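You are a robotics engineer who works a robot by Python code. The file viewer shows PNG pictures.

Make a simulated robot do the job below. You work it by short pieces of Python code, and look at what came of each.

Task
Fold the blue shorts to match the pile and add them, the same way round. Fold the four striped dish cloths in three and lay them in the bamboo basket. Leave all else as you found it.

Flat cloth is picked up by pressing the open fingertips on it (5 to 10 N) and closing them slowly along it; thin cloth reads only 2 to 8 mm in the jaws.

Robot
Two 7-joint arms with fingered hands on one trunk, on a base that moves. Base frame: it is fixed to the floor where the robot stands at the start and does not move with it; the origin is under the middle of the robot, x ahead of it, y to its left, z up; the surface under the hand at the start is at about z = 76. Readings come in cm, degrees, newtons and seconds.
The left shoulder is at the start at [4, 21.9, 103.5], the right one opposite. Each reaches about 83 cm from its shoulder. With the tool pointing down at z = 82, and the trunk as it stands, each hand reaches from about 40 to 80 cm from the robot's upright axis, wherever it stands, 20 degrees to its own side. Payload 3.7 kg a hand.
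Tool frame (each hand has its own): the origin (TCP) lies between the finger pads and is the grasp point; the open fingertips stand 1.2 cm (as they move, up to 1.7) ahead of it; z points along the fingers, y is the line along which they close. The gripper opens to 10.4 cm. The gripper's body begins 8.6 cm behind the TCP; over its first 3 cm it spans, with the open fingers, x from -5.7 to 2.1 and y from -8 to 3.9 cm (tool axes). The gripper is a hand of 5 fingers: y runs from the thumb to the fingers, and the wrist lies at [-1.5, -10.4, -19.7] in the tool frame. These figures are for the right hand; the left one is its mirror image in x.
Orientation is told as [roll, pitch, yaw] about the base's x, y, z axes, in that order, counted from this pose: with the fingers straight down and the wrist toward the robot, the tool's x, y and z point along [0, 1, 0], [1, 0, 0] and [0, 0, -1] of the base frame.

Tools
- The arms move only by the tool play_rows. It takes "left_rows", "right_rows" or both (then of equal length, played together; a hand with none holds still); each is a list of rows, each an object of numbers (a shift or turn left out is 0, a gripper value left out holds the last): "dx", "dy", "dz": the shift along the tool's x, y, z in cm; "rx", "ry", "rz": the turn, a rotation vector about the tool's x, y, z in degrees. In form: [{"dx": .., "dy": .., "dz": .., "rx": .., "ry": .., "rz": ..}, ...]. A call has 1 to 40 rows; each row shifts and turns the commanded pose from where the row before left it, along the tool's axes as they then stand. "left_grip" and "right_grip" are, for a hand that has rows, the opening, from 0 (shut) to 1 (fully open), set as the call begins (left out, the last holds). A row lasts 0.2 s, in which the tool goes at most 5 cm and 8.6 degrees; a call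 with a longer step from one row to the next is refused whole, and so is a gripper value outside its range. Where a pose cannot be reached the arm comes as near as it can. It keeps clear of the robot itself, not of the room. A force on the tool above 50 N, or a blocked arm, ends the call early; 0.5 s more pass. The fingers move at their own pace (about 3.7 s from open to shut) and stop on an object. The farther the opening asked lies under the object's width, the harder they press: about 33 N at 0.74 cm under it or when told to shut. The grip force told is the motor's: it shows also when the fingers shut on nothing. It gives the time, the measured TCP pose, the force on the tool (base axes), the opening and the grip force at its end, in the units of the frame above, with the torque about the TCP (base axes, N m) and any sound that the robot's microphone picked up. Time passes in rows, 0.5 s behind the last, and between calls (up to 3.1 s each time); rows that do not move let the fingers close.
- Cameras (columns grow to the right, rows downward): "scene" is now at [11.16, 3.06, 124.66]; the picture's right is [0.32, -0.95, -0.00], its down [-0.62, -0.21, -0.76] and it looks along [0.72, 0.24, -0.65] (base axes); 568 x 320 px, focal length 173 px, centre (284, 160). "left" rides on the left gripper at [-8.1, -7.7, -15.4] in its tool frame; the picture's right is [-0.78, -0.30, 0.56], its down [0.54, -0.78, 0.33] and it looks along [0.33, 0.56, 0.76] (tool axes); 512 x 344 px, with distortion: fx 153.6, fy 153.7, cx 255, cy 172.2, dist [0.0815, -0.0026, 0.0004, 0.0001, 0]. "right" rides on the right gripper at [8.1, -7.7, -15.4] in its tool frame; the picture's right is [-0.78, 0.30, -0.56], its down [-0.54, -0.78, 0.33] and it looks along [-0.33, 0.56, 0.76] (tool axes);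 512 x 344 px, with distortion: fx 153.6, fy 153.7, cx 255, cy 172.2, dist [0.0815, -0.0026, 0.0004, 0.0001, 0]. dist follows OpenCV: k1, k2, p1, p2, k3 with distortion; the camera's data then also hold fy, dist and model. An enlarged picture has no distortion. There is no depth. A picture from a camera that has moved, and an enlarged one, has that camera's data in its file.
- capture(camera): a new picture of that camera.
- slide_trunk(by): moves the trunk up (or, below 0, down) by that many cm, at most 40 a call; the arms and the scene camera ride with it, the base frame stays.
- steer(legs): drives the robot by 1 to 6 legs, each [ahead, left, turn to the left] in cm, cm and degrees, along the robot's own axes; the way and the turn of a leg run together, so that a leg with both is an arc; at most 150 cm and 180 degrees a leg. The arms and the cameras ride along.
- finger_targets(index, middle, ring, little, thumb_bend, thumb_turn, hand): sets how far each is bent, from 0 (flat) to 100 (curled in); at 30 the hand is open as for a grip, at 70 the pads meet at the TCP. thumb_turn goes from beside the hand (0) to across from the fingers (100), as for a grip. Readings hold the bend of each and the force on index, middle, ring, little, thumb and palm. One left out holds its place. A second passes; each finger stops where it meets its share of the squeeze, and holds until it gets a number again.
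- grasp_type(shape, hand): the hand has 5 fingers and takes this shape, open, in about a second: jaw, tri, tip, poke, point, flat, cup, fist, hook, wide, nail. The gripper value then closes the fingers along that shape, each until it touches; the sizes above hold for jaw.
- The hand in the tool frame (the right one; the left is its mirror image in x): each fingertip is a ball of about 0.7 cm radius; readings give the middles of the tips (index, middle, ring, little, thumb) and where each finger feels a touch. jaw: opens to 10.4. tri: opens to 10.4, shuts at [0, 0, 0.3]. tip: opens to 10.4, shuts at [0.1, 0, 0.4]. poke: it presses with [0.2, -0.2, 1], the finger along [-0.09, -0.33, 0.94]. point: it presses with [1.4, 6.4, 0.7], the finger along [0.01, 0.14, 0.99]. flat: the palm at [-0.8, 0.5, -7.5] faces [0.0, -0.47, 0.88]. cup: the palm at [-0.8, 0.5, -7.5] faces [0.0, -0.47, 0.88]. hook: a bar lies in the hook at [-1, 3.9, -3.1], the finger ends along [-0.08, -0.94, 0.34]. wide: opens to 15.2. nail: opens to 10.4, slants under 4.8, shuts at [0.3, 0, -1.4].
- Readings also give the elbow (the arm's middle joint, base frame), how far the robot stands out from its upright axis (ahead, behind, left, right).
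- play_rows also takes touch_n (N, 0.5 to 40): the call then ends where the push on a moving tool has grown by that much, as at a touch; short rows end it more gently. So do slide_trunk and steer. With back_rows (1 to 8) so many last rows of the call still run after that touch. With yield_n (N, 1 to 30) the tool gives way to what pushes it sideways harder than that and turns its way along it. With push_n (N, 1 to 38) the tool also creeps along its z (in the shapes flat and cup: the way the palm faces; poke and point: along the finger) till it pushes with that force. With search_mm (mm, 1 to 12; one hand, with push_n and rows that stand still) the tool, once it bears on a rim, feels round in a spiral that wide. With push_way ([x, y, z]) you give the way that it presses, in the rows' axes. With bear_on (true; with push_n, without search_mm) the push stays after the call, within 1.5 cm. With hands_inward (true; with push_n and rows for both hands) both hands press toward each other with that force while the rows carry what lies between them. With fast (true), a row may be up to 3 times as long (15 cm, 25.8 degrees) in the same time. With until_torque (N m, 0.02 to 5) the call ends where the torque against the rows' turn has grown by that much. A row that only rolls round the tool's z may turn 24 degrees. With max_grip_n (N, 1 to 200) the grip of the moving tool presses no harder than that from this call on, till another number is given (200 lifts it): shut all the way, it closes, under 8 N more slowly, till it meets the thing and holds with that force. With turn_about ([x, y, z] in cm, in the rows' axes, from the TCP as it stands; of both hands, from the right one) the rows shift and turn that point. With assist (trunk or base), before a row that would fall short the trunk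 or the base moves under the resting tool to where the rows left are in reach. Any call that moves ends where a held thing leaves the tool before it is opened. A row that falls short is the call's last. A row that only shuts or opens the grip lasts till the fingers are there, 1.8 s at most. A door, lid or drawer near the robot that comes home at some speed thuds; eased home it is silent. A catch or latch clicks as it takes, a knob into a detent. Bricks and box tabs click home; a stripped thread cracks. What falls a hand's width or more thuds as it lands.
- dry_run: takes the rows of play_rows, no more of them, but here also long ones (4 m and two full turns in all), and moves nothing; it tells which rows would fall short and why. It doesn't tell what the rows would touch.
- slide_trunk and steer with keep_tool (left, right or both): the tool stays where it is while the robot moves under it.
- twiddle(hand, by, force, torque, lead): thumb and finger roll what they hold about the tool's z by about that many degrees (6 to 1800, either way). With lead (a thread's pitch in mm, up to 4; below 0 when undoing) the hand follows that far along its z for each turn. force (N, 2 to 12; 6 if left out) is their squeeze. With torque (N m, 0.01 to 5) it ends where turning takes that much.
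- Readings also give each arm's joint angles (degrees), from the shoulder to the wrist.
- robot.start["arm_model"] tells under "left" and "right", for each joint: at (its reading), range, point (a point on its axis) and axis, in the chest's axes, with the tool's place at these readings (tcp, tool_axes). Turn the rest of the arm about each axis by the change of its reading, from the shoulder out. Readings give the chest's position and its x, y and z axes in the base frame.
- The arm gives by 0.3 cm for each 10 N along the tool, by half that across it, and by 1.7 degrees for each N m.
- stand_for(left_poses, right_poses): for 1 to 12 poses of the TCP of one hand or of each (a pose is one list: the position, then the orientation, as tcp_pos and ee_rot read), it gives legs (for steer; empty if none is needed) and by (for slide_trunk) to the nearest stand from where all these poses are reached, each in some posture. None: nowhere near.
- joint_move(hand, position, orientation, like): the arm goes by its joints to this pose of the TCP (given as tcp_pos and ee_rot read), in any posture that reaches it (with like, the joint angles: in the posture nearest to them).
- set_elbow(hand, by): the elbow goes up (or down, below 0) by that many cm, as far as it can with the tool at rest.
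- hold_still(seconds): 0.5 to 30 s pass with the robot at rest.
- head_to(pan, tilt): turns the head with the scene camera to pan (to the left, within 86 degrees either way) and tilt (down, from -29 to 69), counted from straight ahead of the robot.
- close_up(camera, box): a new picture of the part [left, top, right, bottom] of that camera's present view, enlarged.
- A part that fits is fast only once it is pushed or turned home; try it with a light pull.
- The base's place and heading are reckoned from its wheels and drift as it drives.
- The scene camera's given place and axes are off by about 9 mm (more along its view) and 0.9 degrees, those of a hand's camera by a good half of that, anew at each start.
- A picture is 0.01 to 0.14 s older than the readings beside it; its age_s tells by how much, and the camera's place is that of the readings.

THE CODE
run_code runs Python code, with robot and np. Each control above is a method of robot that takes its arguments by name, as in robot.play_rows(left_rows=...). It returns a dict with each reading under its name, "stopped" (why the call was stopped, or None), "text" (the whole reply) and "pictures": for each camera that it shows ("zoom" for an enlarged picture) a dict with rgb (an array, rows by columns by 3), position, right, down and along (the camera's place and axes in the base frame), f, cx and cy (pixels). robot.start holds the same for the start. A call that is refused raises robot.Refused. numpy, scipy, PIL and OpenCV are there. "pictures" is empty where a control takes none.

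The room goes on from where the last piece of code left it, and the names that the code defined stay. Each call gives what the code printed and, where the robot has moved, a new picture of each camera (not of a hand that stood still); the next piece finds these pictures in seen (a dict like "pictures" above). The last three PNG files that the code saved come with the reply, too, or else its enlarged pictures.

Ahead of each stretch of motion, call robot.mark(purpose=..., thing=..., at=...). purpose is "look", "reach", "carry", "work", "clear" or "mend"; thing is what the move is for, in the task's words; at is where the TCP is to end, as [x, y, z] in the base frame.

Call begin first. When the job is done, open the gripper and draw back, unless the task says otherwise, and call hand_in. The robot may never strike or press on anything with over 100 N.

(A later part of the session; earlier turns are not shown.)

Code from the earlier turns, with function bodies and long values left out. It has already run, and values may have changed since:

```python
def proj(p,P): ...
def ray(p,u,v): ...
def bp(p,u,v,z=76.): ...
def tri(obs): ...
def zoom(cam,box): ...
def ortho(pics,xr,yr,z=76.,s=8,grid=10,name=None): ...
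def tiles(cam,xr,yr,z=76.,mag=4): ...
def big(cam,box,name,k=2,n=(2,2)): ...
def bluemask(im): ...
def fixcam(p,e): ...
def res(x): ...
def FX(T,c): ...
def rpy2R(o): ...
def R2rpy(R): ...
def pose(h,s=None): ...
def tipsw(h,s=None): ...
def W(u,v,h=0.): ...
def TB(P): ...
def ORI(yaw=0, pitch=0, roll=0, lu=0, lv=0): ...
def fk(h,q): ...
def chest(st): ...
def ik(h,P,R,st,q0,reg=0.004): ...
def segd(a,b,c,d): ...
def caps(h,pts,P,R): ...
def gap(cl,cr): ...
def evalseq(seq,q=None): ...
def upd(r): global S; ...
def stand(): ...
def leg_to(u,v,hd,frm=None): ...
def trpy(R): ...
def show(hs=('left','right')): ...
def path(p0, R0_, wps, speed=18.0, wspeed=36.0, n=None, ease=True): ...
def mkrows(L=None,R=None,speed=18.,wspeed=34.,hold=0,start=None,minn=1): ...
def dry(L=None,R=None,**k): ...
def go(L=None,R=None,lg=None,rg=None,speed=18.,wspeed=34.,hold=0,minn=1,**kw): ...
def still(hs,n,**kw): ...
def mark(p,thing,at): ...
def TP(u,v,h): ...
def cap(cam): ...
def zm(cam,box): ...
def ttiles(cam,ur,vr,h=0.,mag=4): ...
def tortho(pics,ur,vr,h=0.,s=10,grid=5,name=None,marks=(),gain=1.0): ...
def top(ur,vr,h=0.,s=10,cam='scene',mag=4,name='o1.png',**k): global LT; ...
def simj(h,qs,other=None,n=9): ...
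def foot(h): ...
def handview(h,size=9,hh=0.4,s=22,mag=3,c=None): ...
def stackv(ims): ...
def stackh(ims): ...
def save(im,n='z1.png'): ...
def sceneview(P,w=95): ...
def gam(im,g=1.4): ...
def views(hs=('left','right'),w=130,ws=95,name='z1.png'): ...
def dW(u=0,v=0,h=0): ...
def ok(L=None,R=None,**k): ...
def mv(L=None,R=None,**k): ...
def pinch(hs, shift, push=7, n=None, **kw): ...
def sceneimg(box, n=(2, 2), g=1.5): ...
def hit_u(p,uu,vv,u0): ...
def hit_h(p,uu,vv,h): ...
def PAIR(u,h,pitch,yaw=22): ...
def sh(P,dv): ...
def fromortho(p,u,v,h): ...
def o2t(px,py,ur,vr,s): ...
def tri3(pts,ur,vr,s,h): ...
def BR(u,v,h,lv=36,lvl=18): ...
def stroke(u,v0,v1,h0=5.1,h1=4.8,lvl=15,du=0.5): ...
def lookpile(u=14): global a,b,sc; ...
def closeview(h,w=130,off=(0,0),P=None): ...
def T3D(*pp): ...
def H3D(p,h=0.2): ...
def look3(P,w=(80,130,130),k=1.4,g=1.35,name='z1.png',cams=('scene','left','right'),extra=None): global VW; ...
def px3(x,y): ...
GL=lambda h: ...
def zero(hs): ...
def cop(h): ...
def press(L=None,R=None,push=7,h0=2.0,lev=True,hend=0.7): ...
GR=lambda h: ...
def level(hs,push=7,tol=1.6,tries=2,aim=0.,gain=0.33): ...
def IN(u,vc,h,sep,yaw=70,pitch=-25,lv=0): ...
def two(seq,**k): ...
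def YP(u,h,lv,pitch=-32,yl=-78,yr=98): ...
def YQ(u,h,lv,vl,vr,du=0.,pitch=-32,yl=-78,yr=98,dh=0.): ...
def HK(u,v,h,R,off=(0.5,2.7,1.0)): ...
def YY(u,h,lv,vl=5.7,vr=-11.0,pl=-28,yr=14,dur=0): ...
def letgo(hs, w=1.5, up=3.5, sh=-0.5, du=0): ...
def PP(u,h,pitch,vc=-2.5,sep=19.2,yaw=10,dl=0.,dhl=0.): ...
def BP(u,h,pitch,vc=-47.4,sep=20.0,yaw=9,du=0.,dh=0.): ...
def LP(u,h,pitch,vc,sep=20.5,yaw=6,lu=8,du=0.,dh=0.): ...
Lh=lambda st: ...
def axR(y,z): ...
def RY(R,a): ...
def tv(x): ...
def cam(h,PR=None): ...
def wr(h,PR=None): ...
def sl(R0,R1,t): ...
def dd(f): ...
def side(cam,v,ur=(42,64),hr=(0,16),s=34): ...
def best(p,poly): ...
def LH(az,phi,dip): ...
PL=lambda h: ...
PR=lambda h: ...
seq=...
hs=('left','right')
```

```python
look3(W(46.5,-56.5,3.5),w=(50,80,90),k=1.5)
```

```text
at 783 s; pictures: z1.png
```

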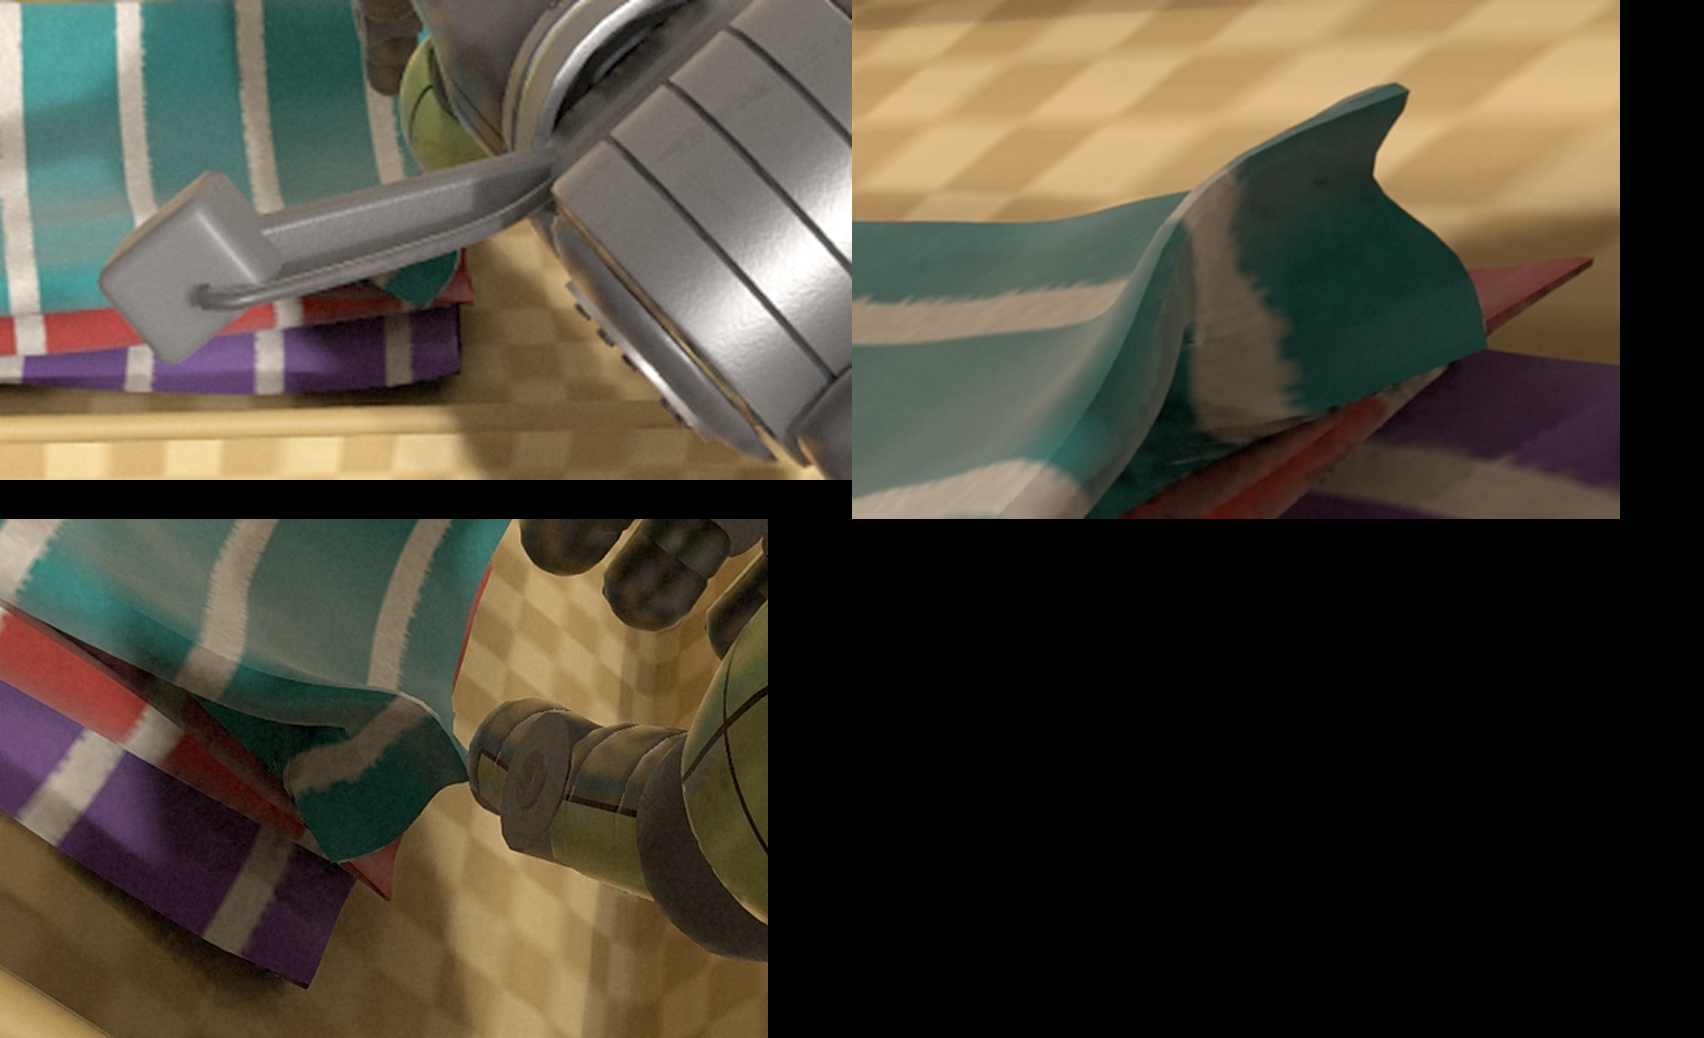

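```python
print(T3D((1405,88),(467,775)))
print(T3D((1486,347),(335,862),(427,308)))
print(T3D((1192,192),(402,695)))
print(T3D((1592,260),(390,898),(473,302)))
print(T3D((1225,440),(285,778)))
print(T3D((1375,175),(432,797)))
```

```text
[ 44.88 -56.61   5.87] [0.2 0.2]
[ 44.88 -56.61   5.87]
[ 44.61 -56.39   2.9 ] [0.23 0.27 0.05]
[ 44.61 -56.39   2.9 ]
[ 45.1  -54.97   6.18] [0.16 0.16]
[ 45.1  -54.97   6.18]
[ 44.84 -57.63   2.8 ] [0.25 0.23 0.04]
[ 44.84 -57.63   2.8 ]
[ 45.74 -55.05   2.7 ] [0.2 0.2]
[ 45.74 -55.05   2.7 ]
[ 45.61 -56.91   4.49] [0.16 0.16]
[ 45.61 -56.91   4.49]
at 783 s; pictures: none, as the robot has not moved
```

```python
look3(W(47,-52.5,4),w=(70,110,150),k=1.5,g=1.6)
```

```text
at 783 s; pictures: z1.png
```

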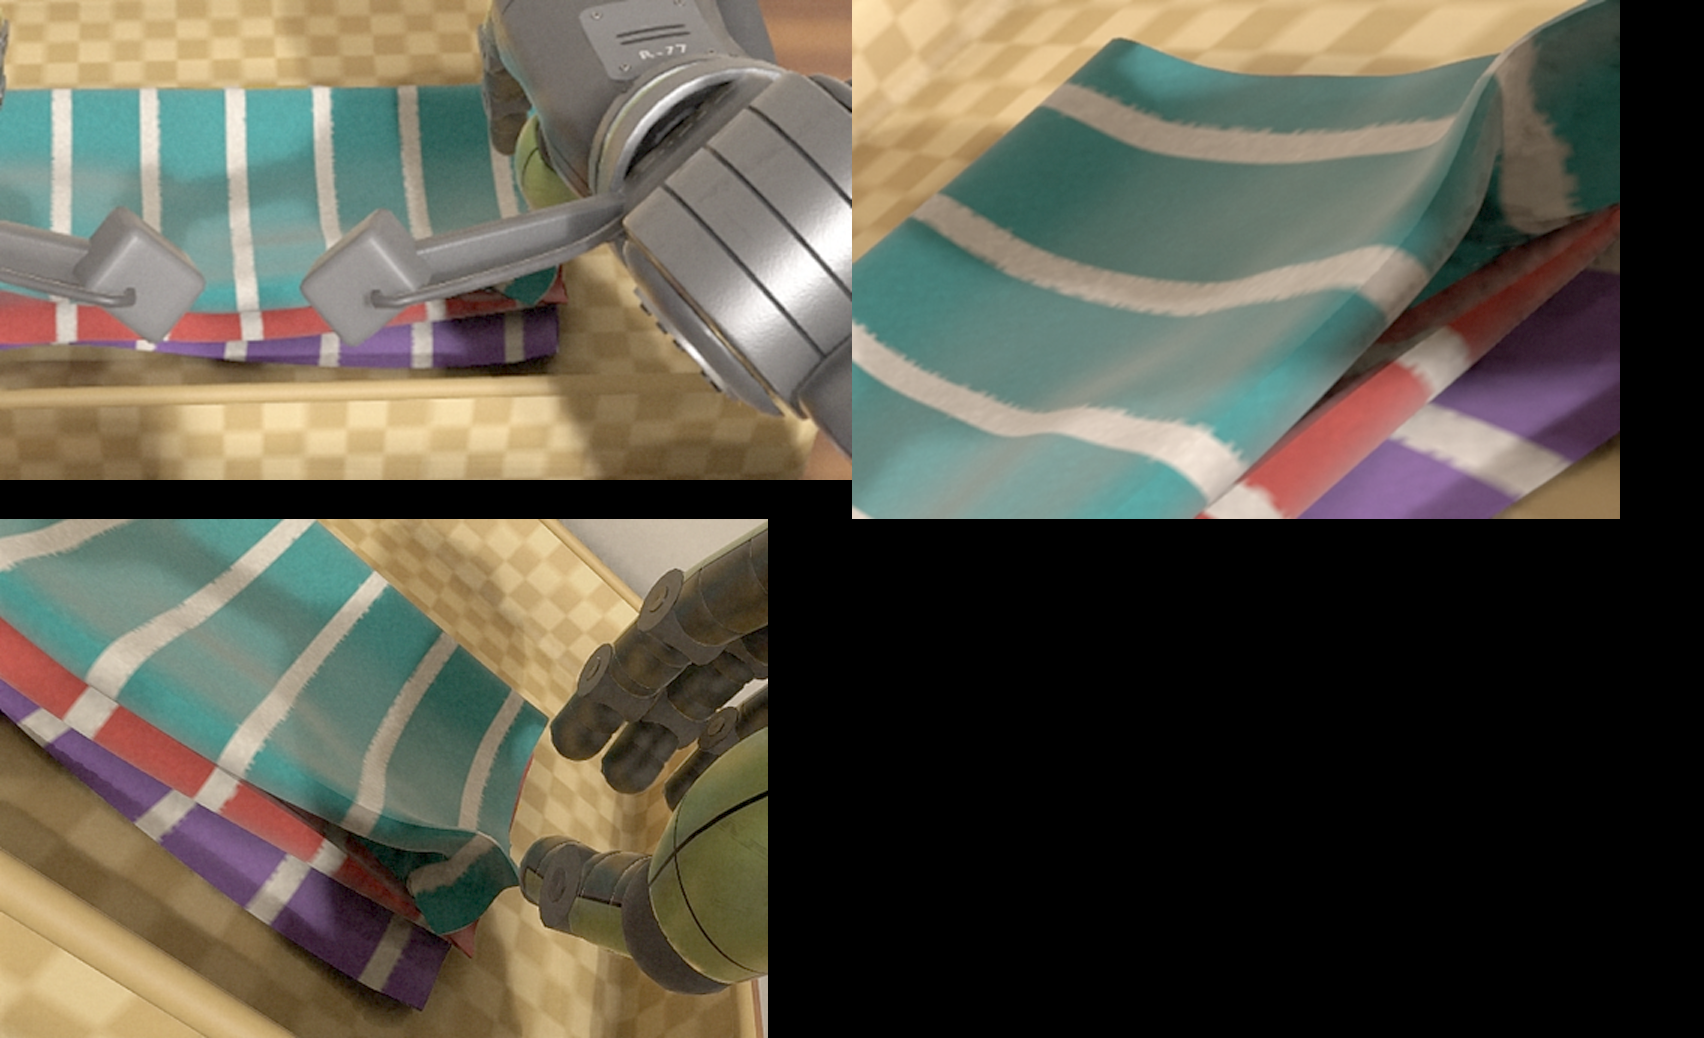

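```python
look3(W(46.5,-36.5,3.8),w=(50,110,80),k=1.5,g=1.5)
```

```text
at 783 s; pictures: z1.png
```

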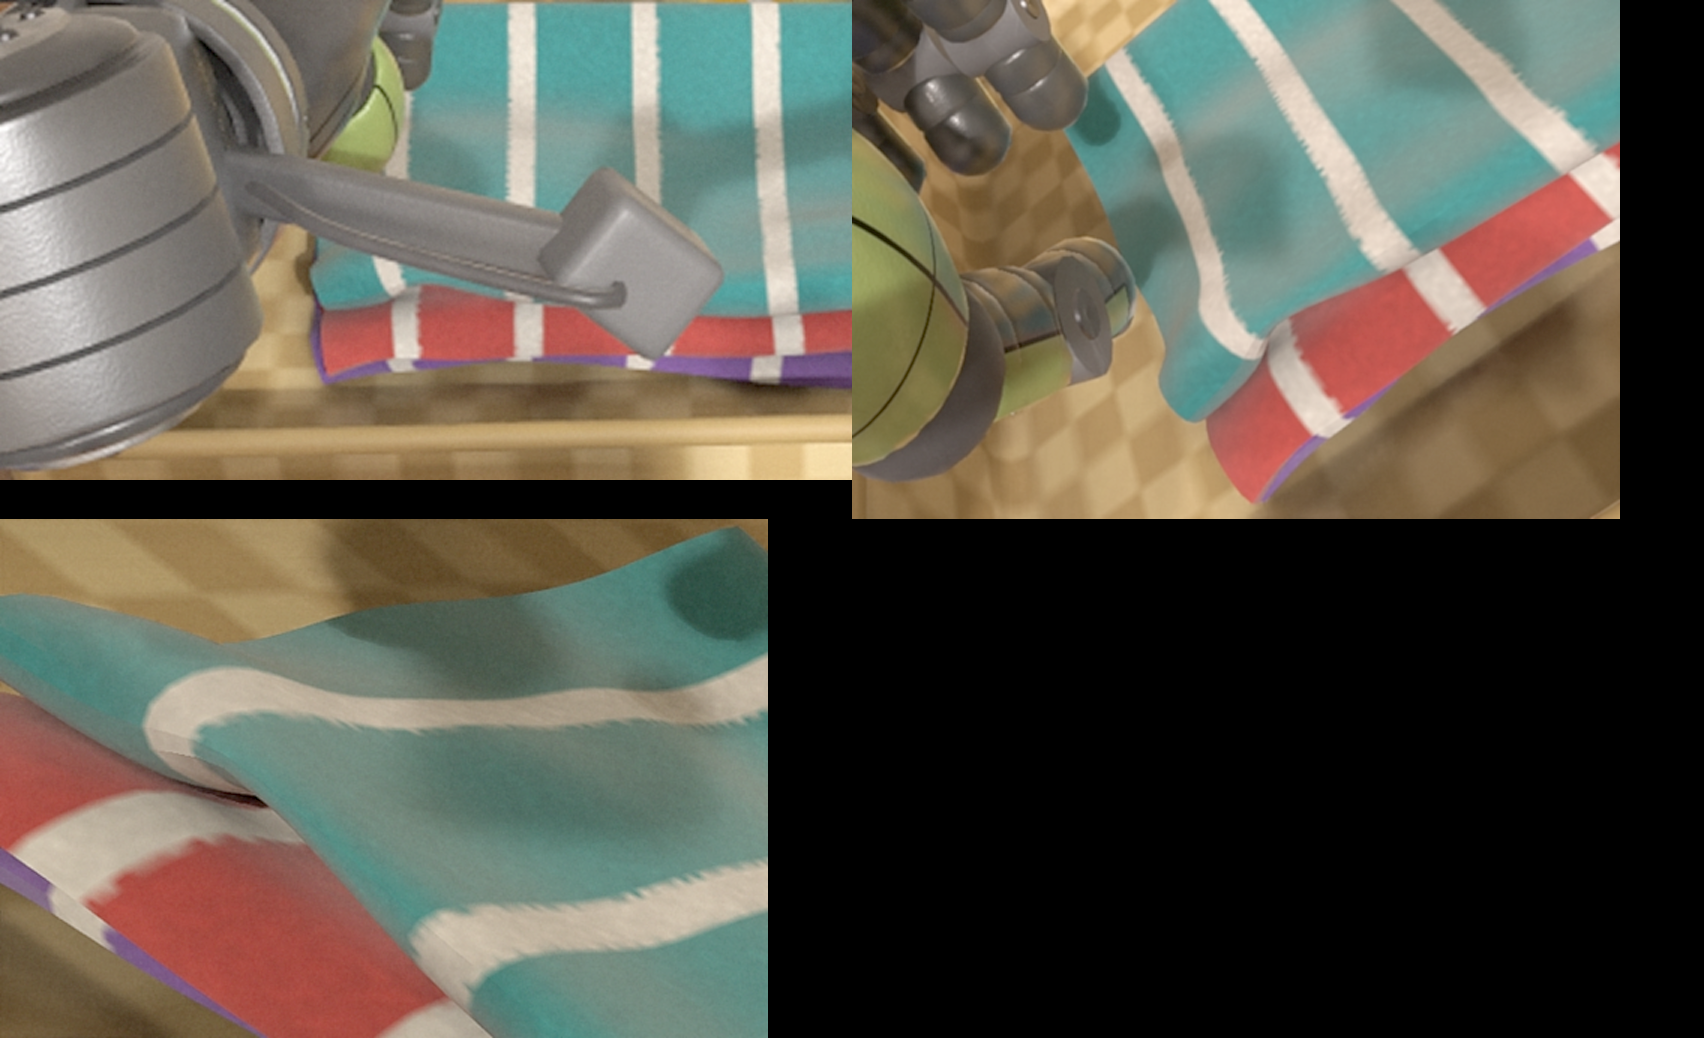

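```python
pR,RR=pose('right')
Rr=ORI(10,-20,-5)
print(ok(None,[(W(46.8,-55.3,7.9),Rr),(W(45.6,-55.3,4.3),Rr)],speed=5))
```

```text
True
at 783 s; pictures: scene
```

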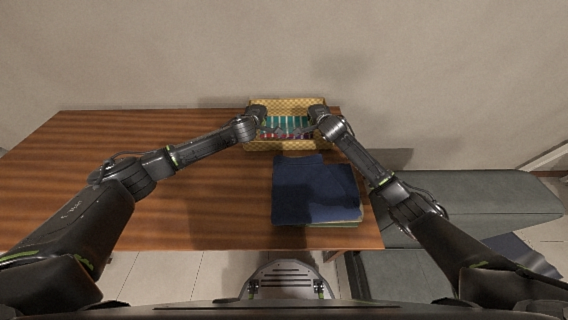

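```python
mark('work','teal striped dish cloth',W(45.6,-55.3,4.3))
r=go(R=[(W(46.8,-55.3,7.9),Rr)],rg=0.0,speed=4)
r=go(R=[(W(46.3,-55.3,6.0),Rr),(W(45.5,-55.3,4.2),Rr)],speed=2.5,touch_n=2.5)
print(r.get('stopped'));show()
look3(W(46.5,-54.5,4),w=(70,110,150),k=1.5,g=1.6)
```

```text
None
t 786.4 stand (np.float64(-22.1), np.float64(-44.6), np.float64(0.5), 115.05)
L uvh [ 44.85 -35.62   9.58] rpy [  5. -28. -10.] F [-0.2, 0.2, 0.3] w 1.88 g 0.1 ff [0.0, 0.0, 0.1, 0.0, 0.0, 0.0] q [ 62  26 -77  82   5 -51  68] el [  8. -10.  25.]
R uvh [ 45.6  -55.33   4.18] rpy [ -5. -20.  10.] F [1.1, 0.1, -0.1] w 0.0 g 12.0 ff [0.0, 0.0, 0.0, 0.0, 0.0, 0.0] q [ 43  16 -44  73   5 -49  34] el [  4. -73.  17.]
at 786 s; pictures: scene, right, z1.png
```

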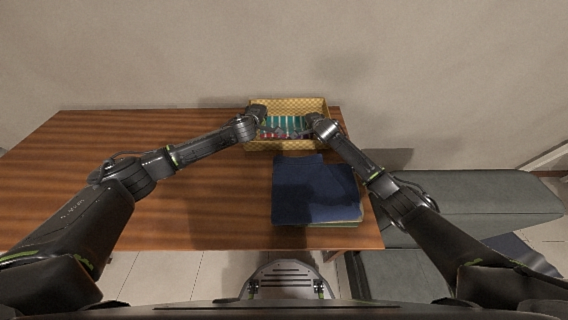

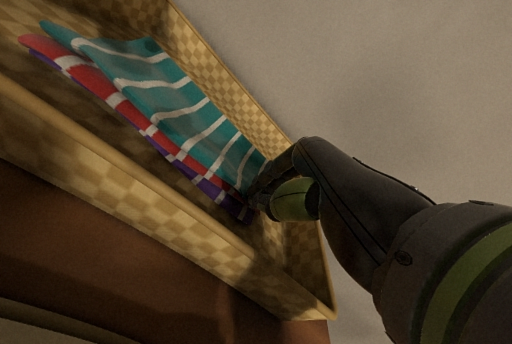

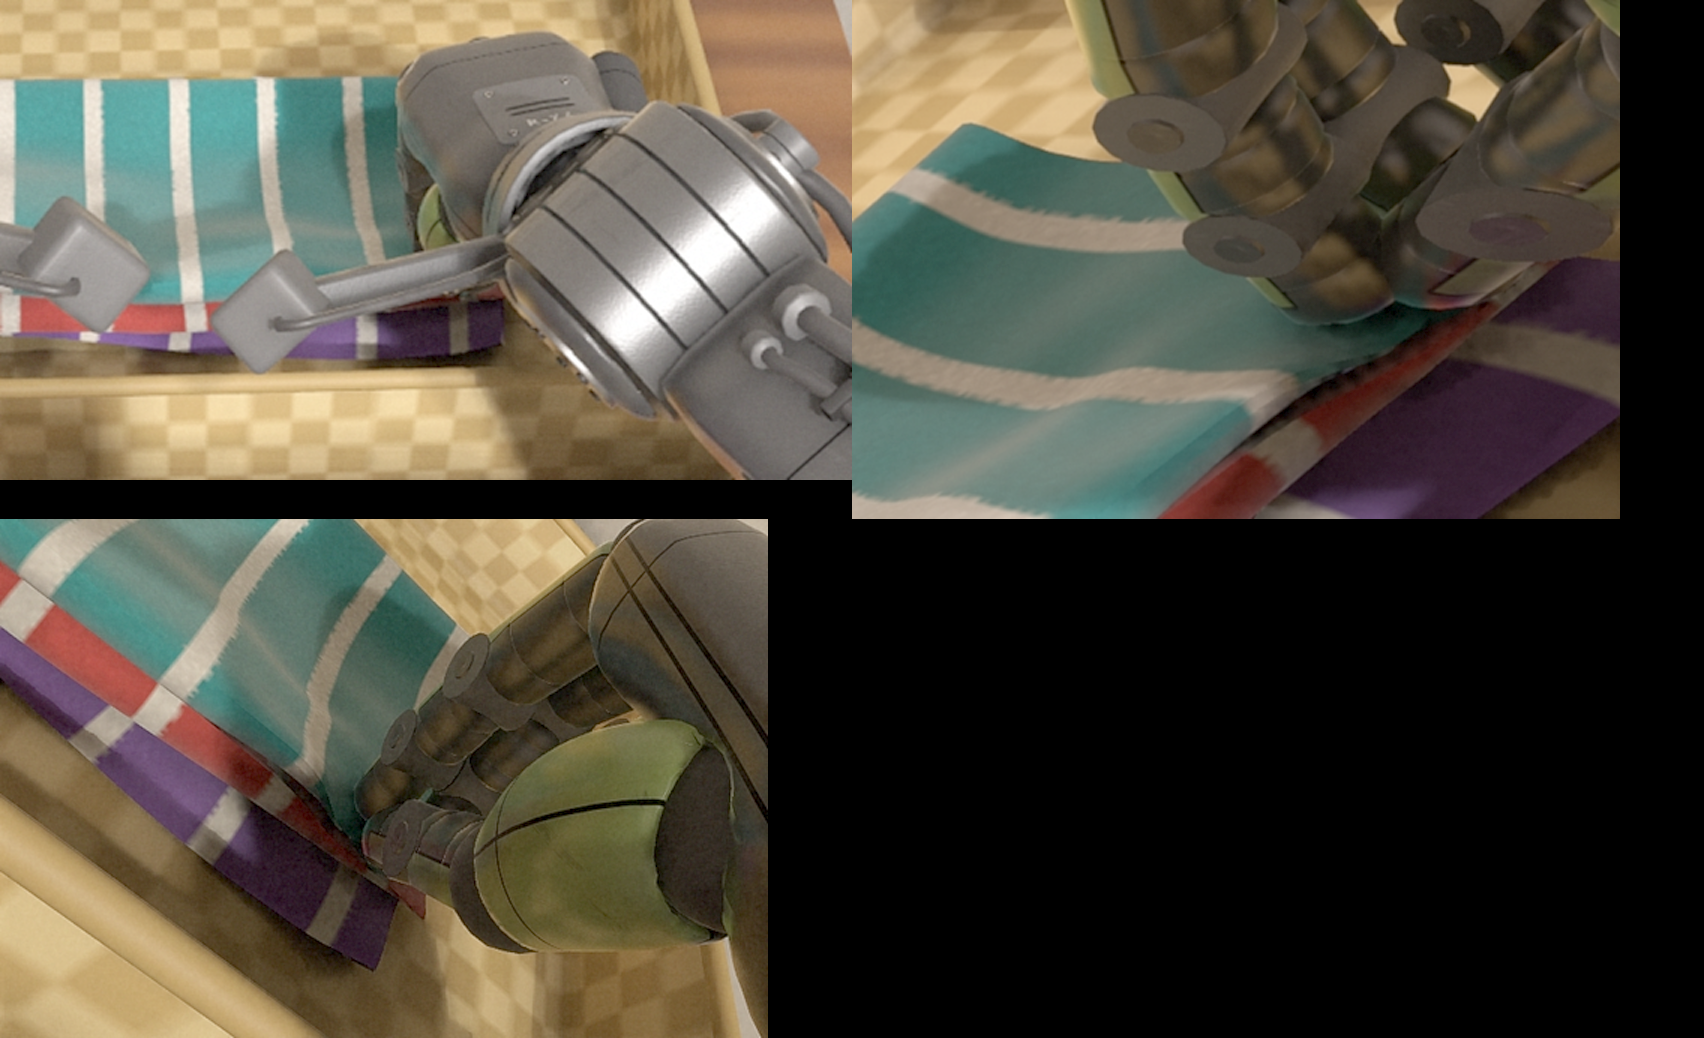

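```python
mark('clear','teal striped dish cloth',W(45,-55.5,9.5))
r=go(R=[(W(45.5,-55.3,6.0),Rr),(W(45,-55.5,9.5),Rr)],speed=6)
show()
look3(W(46.5,-54.5,4),w=(70,110,150),k=1.5,g=1.6)
```

```text
t 788.0 stand (np.float64(-22.1), np.float64(-44.6), np.float64(0.5), 115.05)
L uvh [ 44.85 -35.63   9.57] rpy [  5. -28. -10.] F [-0.4, 0.3, 0.2] w 1.88 g 0.1 ff [0.0, 0.0, 0.0, 0.0, 0.0, 0.0] q [ 62  26 -77  82   5 -51  68] el [  8. -10.  25.]
R uvh [ 44.99 -55.58   9.51] rpy [ -5. -20.  10.] F [1.0, 0.3, -0.3] w 0.0 g 2.6 ff [0.0, 0.0, 0.1, 0.1, 0.0, 0.0] q [ 46  18 -42  80   9 -57  32] el [  5. -74.  18.]
at 788 s; pictures: scene, right, z1.png
```

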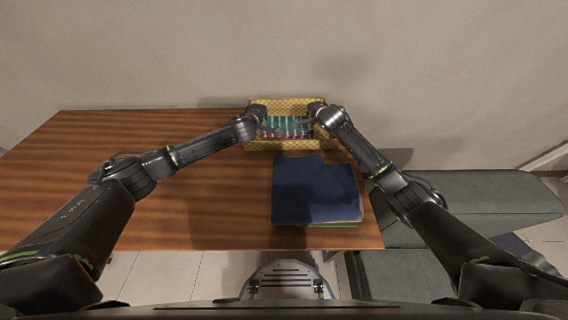

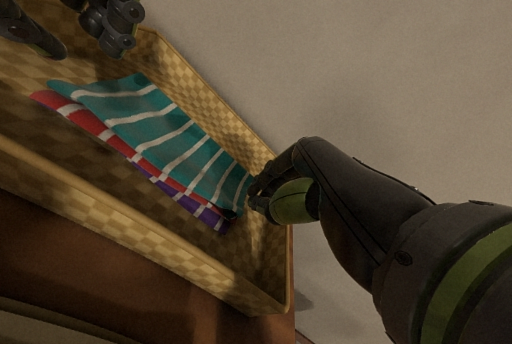

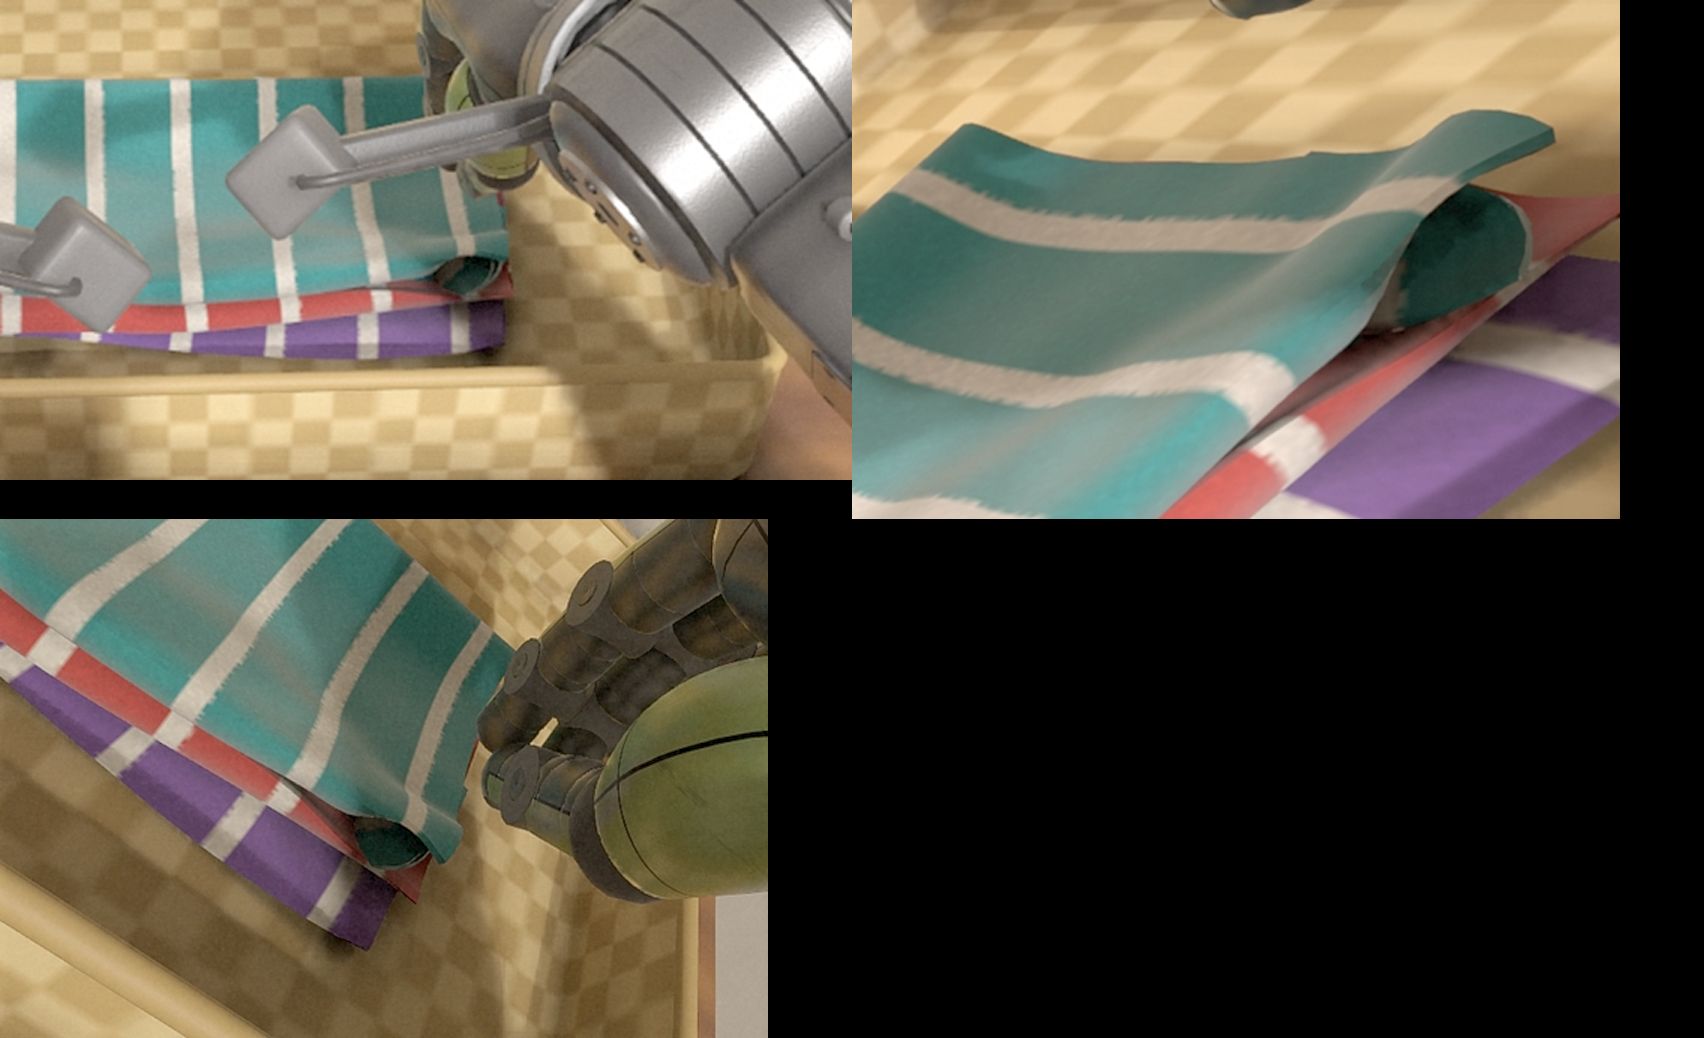

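```python
print(T3D((1553,135),(445,862)))
mark('clear','teal striped dish cloth',W(38,-25,20))
r=mv(L=[(W(42.5,-33,14),ORI(-9,-26)),(W(38,-25,20),ORI(-14,-18))],R=[(W(42,-58,14.5),ORI(11,-20)),(W(37,-64,20),ORI(16,-16))],speed=10,lg=1.0,rg=1.0)
show()
top((34,70),(-70,-24),h=3.5,s=22,mag=5)
look3(W(50,-46,3),w=(100,200,200),k=1.3)
```

```text
[ 45.6  -57.47   3.8 ] [0.28 0.28]
[ 45.6  -57.47   3.8 ]
t 790.6 stand (np.float64(-22.1), np.float64(-44.6), np.float64(0.5), 115.09)
L uvh [ 38.07 -25.03  20.02] rpy [ -0. -18. -14.] F [-0.2, 0.0, 0.0] w 9.74 g 0.1 ff [0.0, 0.1, 0.1, 0.1, 0.0, 0.0] q [ 75  52 -76 103  44 -51  48] el [ 2.  1. 34.]
R uvh [ 37.04 -63.97  19.96] rpy [  0. -16.  16.] F [0.7, 1.0, -0.3] w 10.36 g 0.0 ff [0.0, 0.2, 0.0, 0.0, 0.0, 0.0] q [ 46  39 -32 104  41 -70  22] el [  1. -85.  23.]
at 792 s; pictures: scene, right, left, o1.png, z1.png
```

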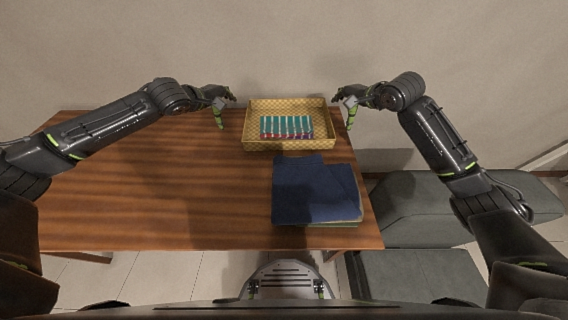

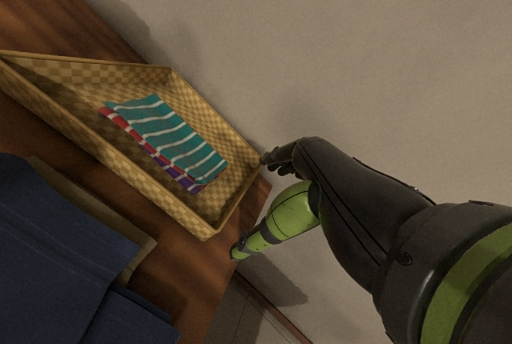

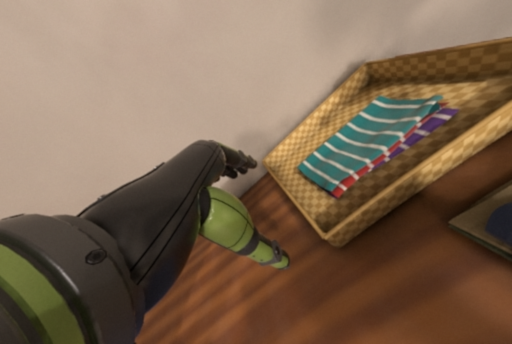

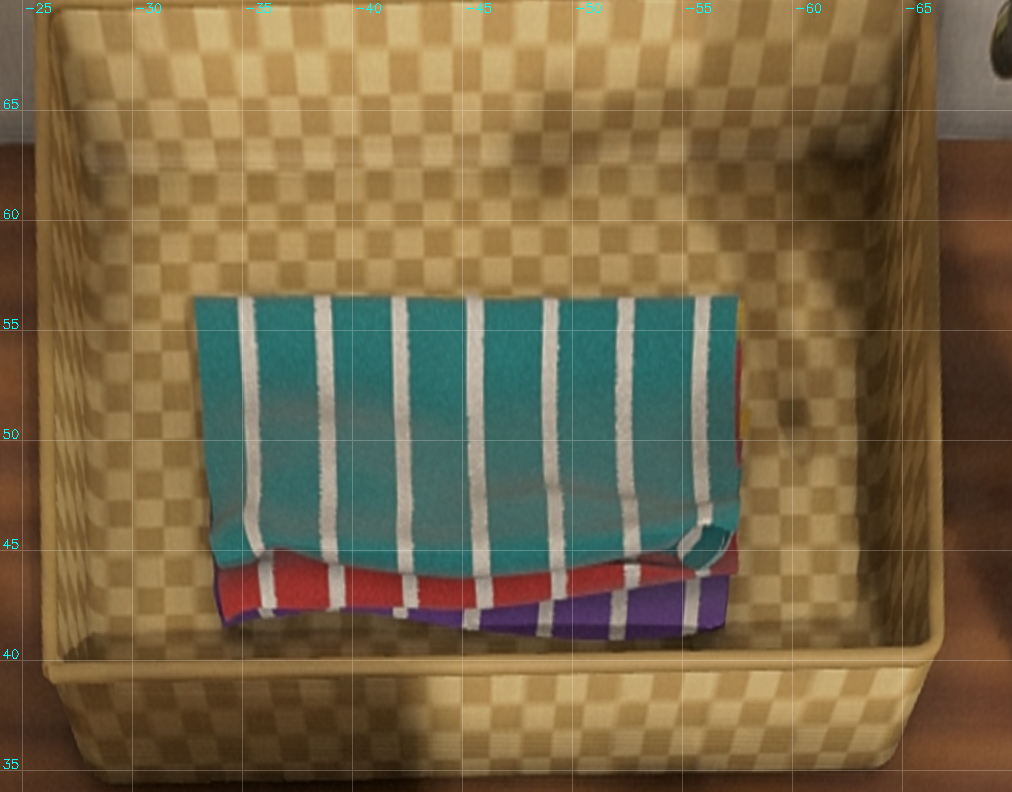

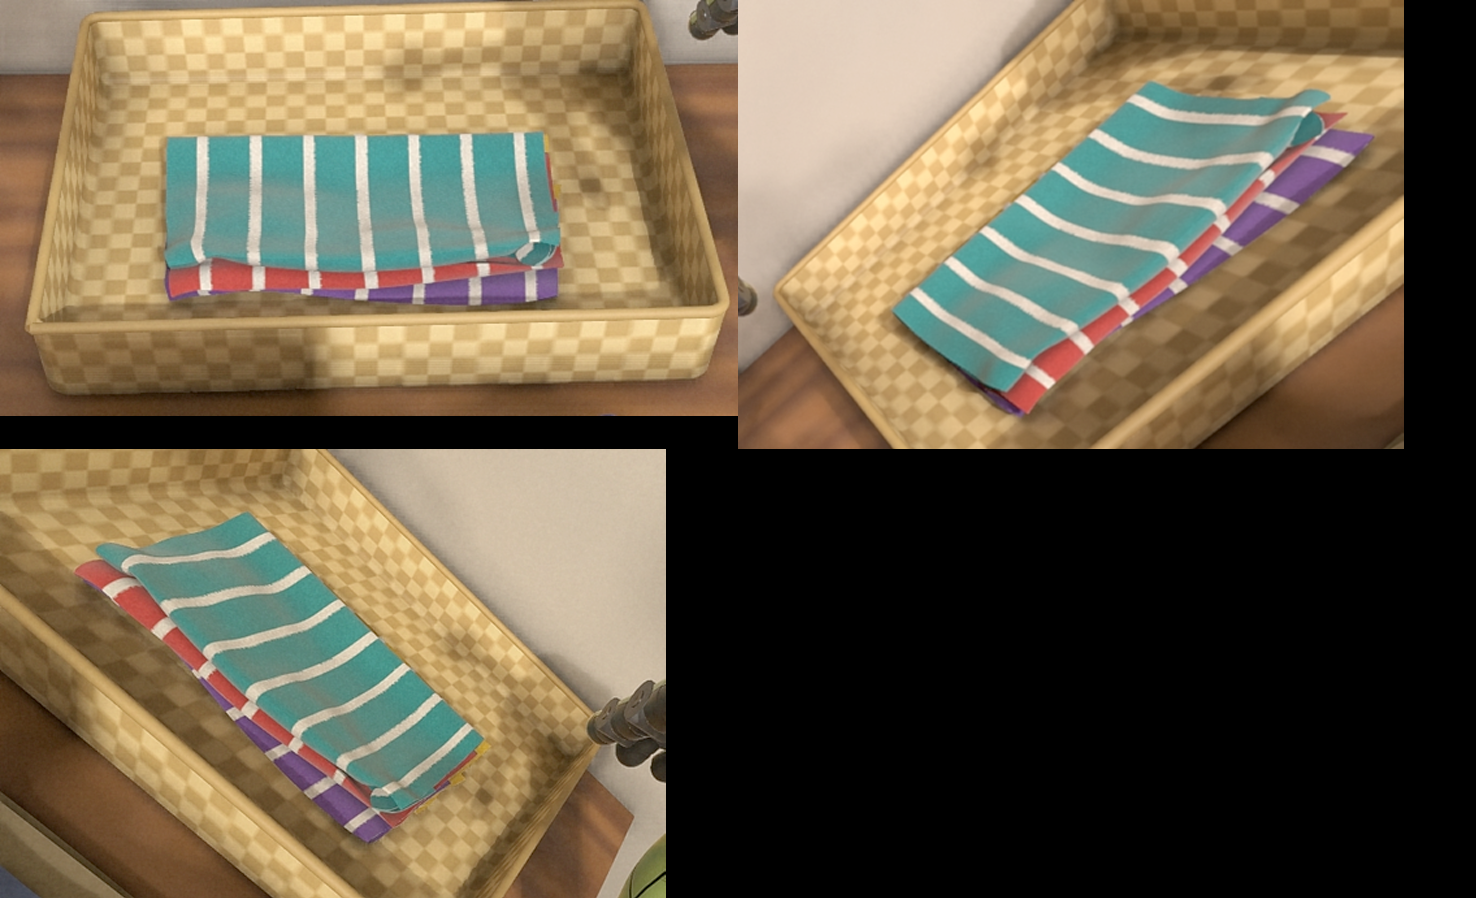

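```python
top((-2,40),(-78,-34),h=6.5,s=20,mag=4)
look3(W(19,-55,5),w=(170,),k=1.8,cams=('scene',),g=1.7)
```

```text
at 796 s; pictures: o1.png
```

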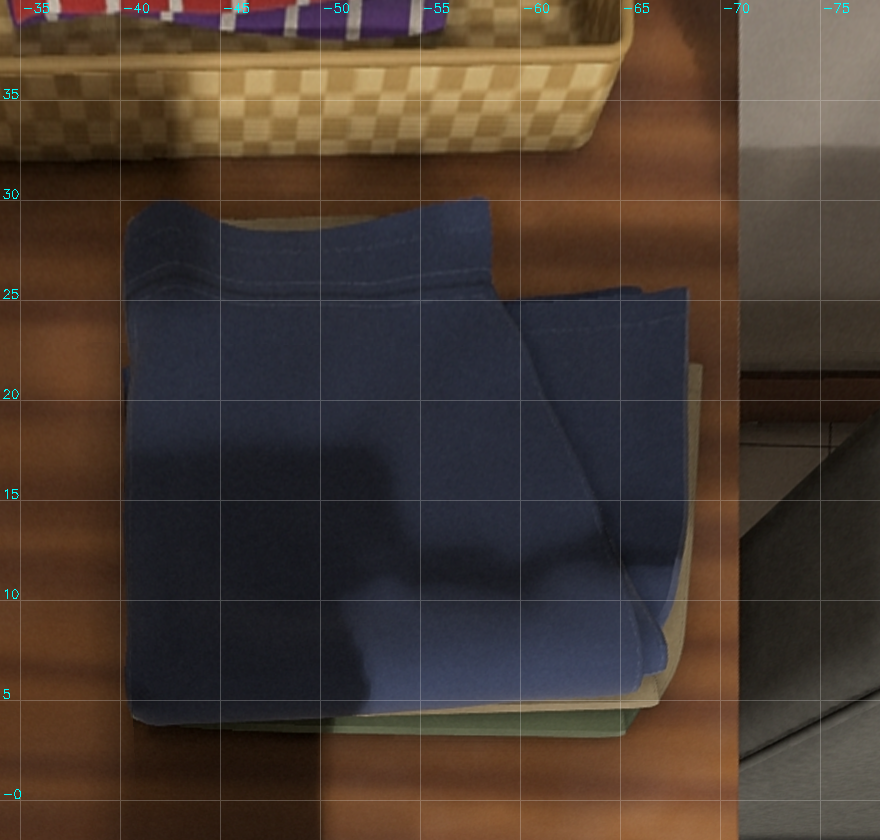

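Request:
hand_in()

```text
Handed in.
```

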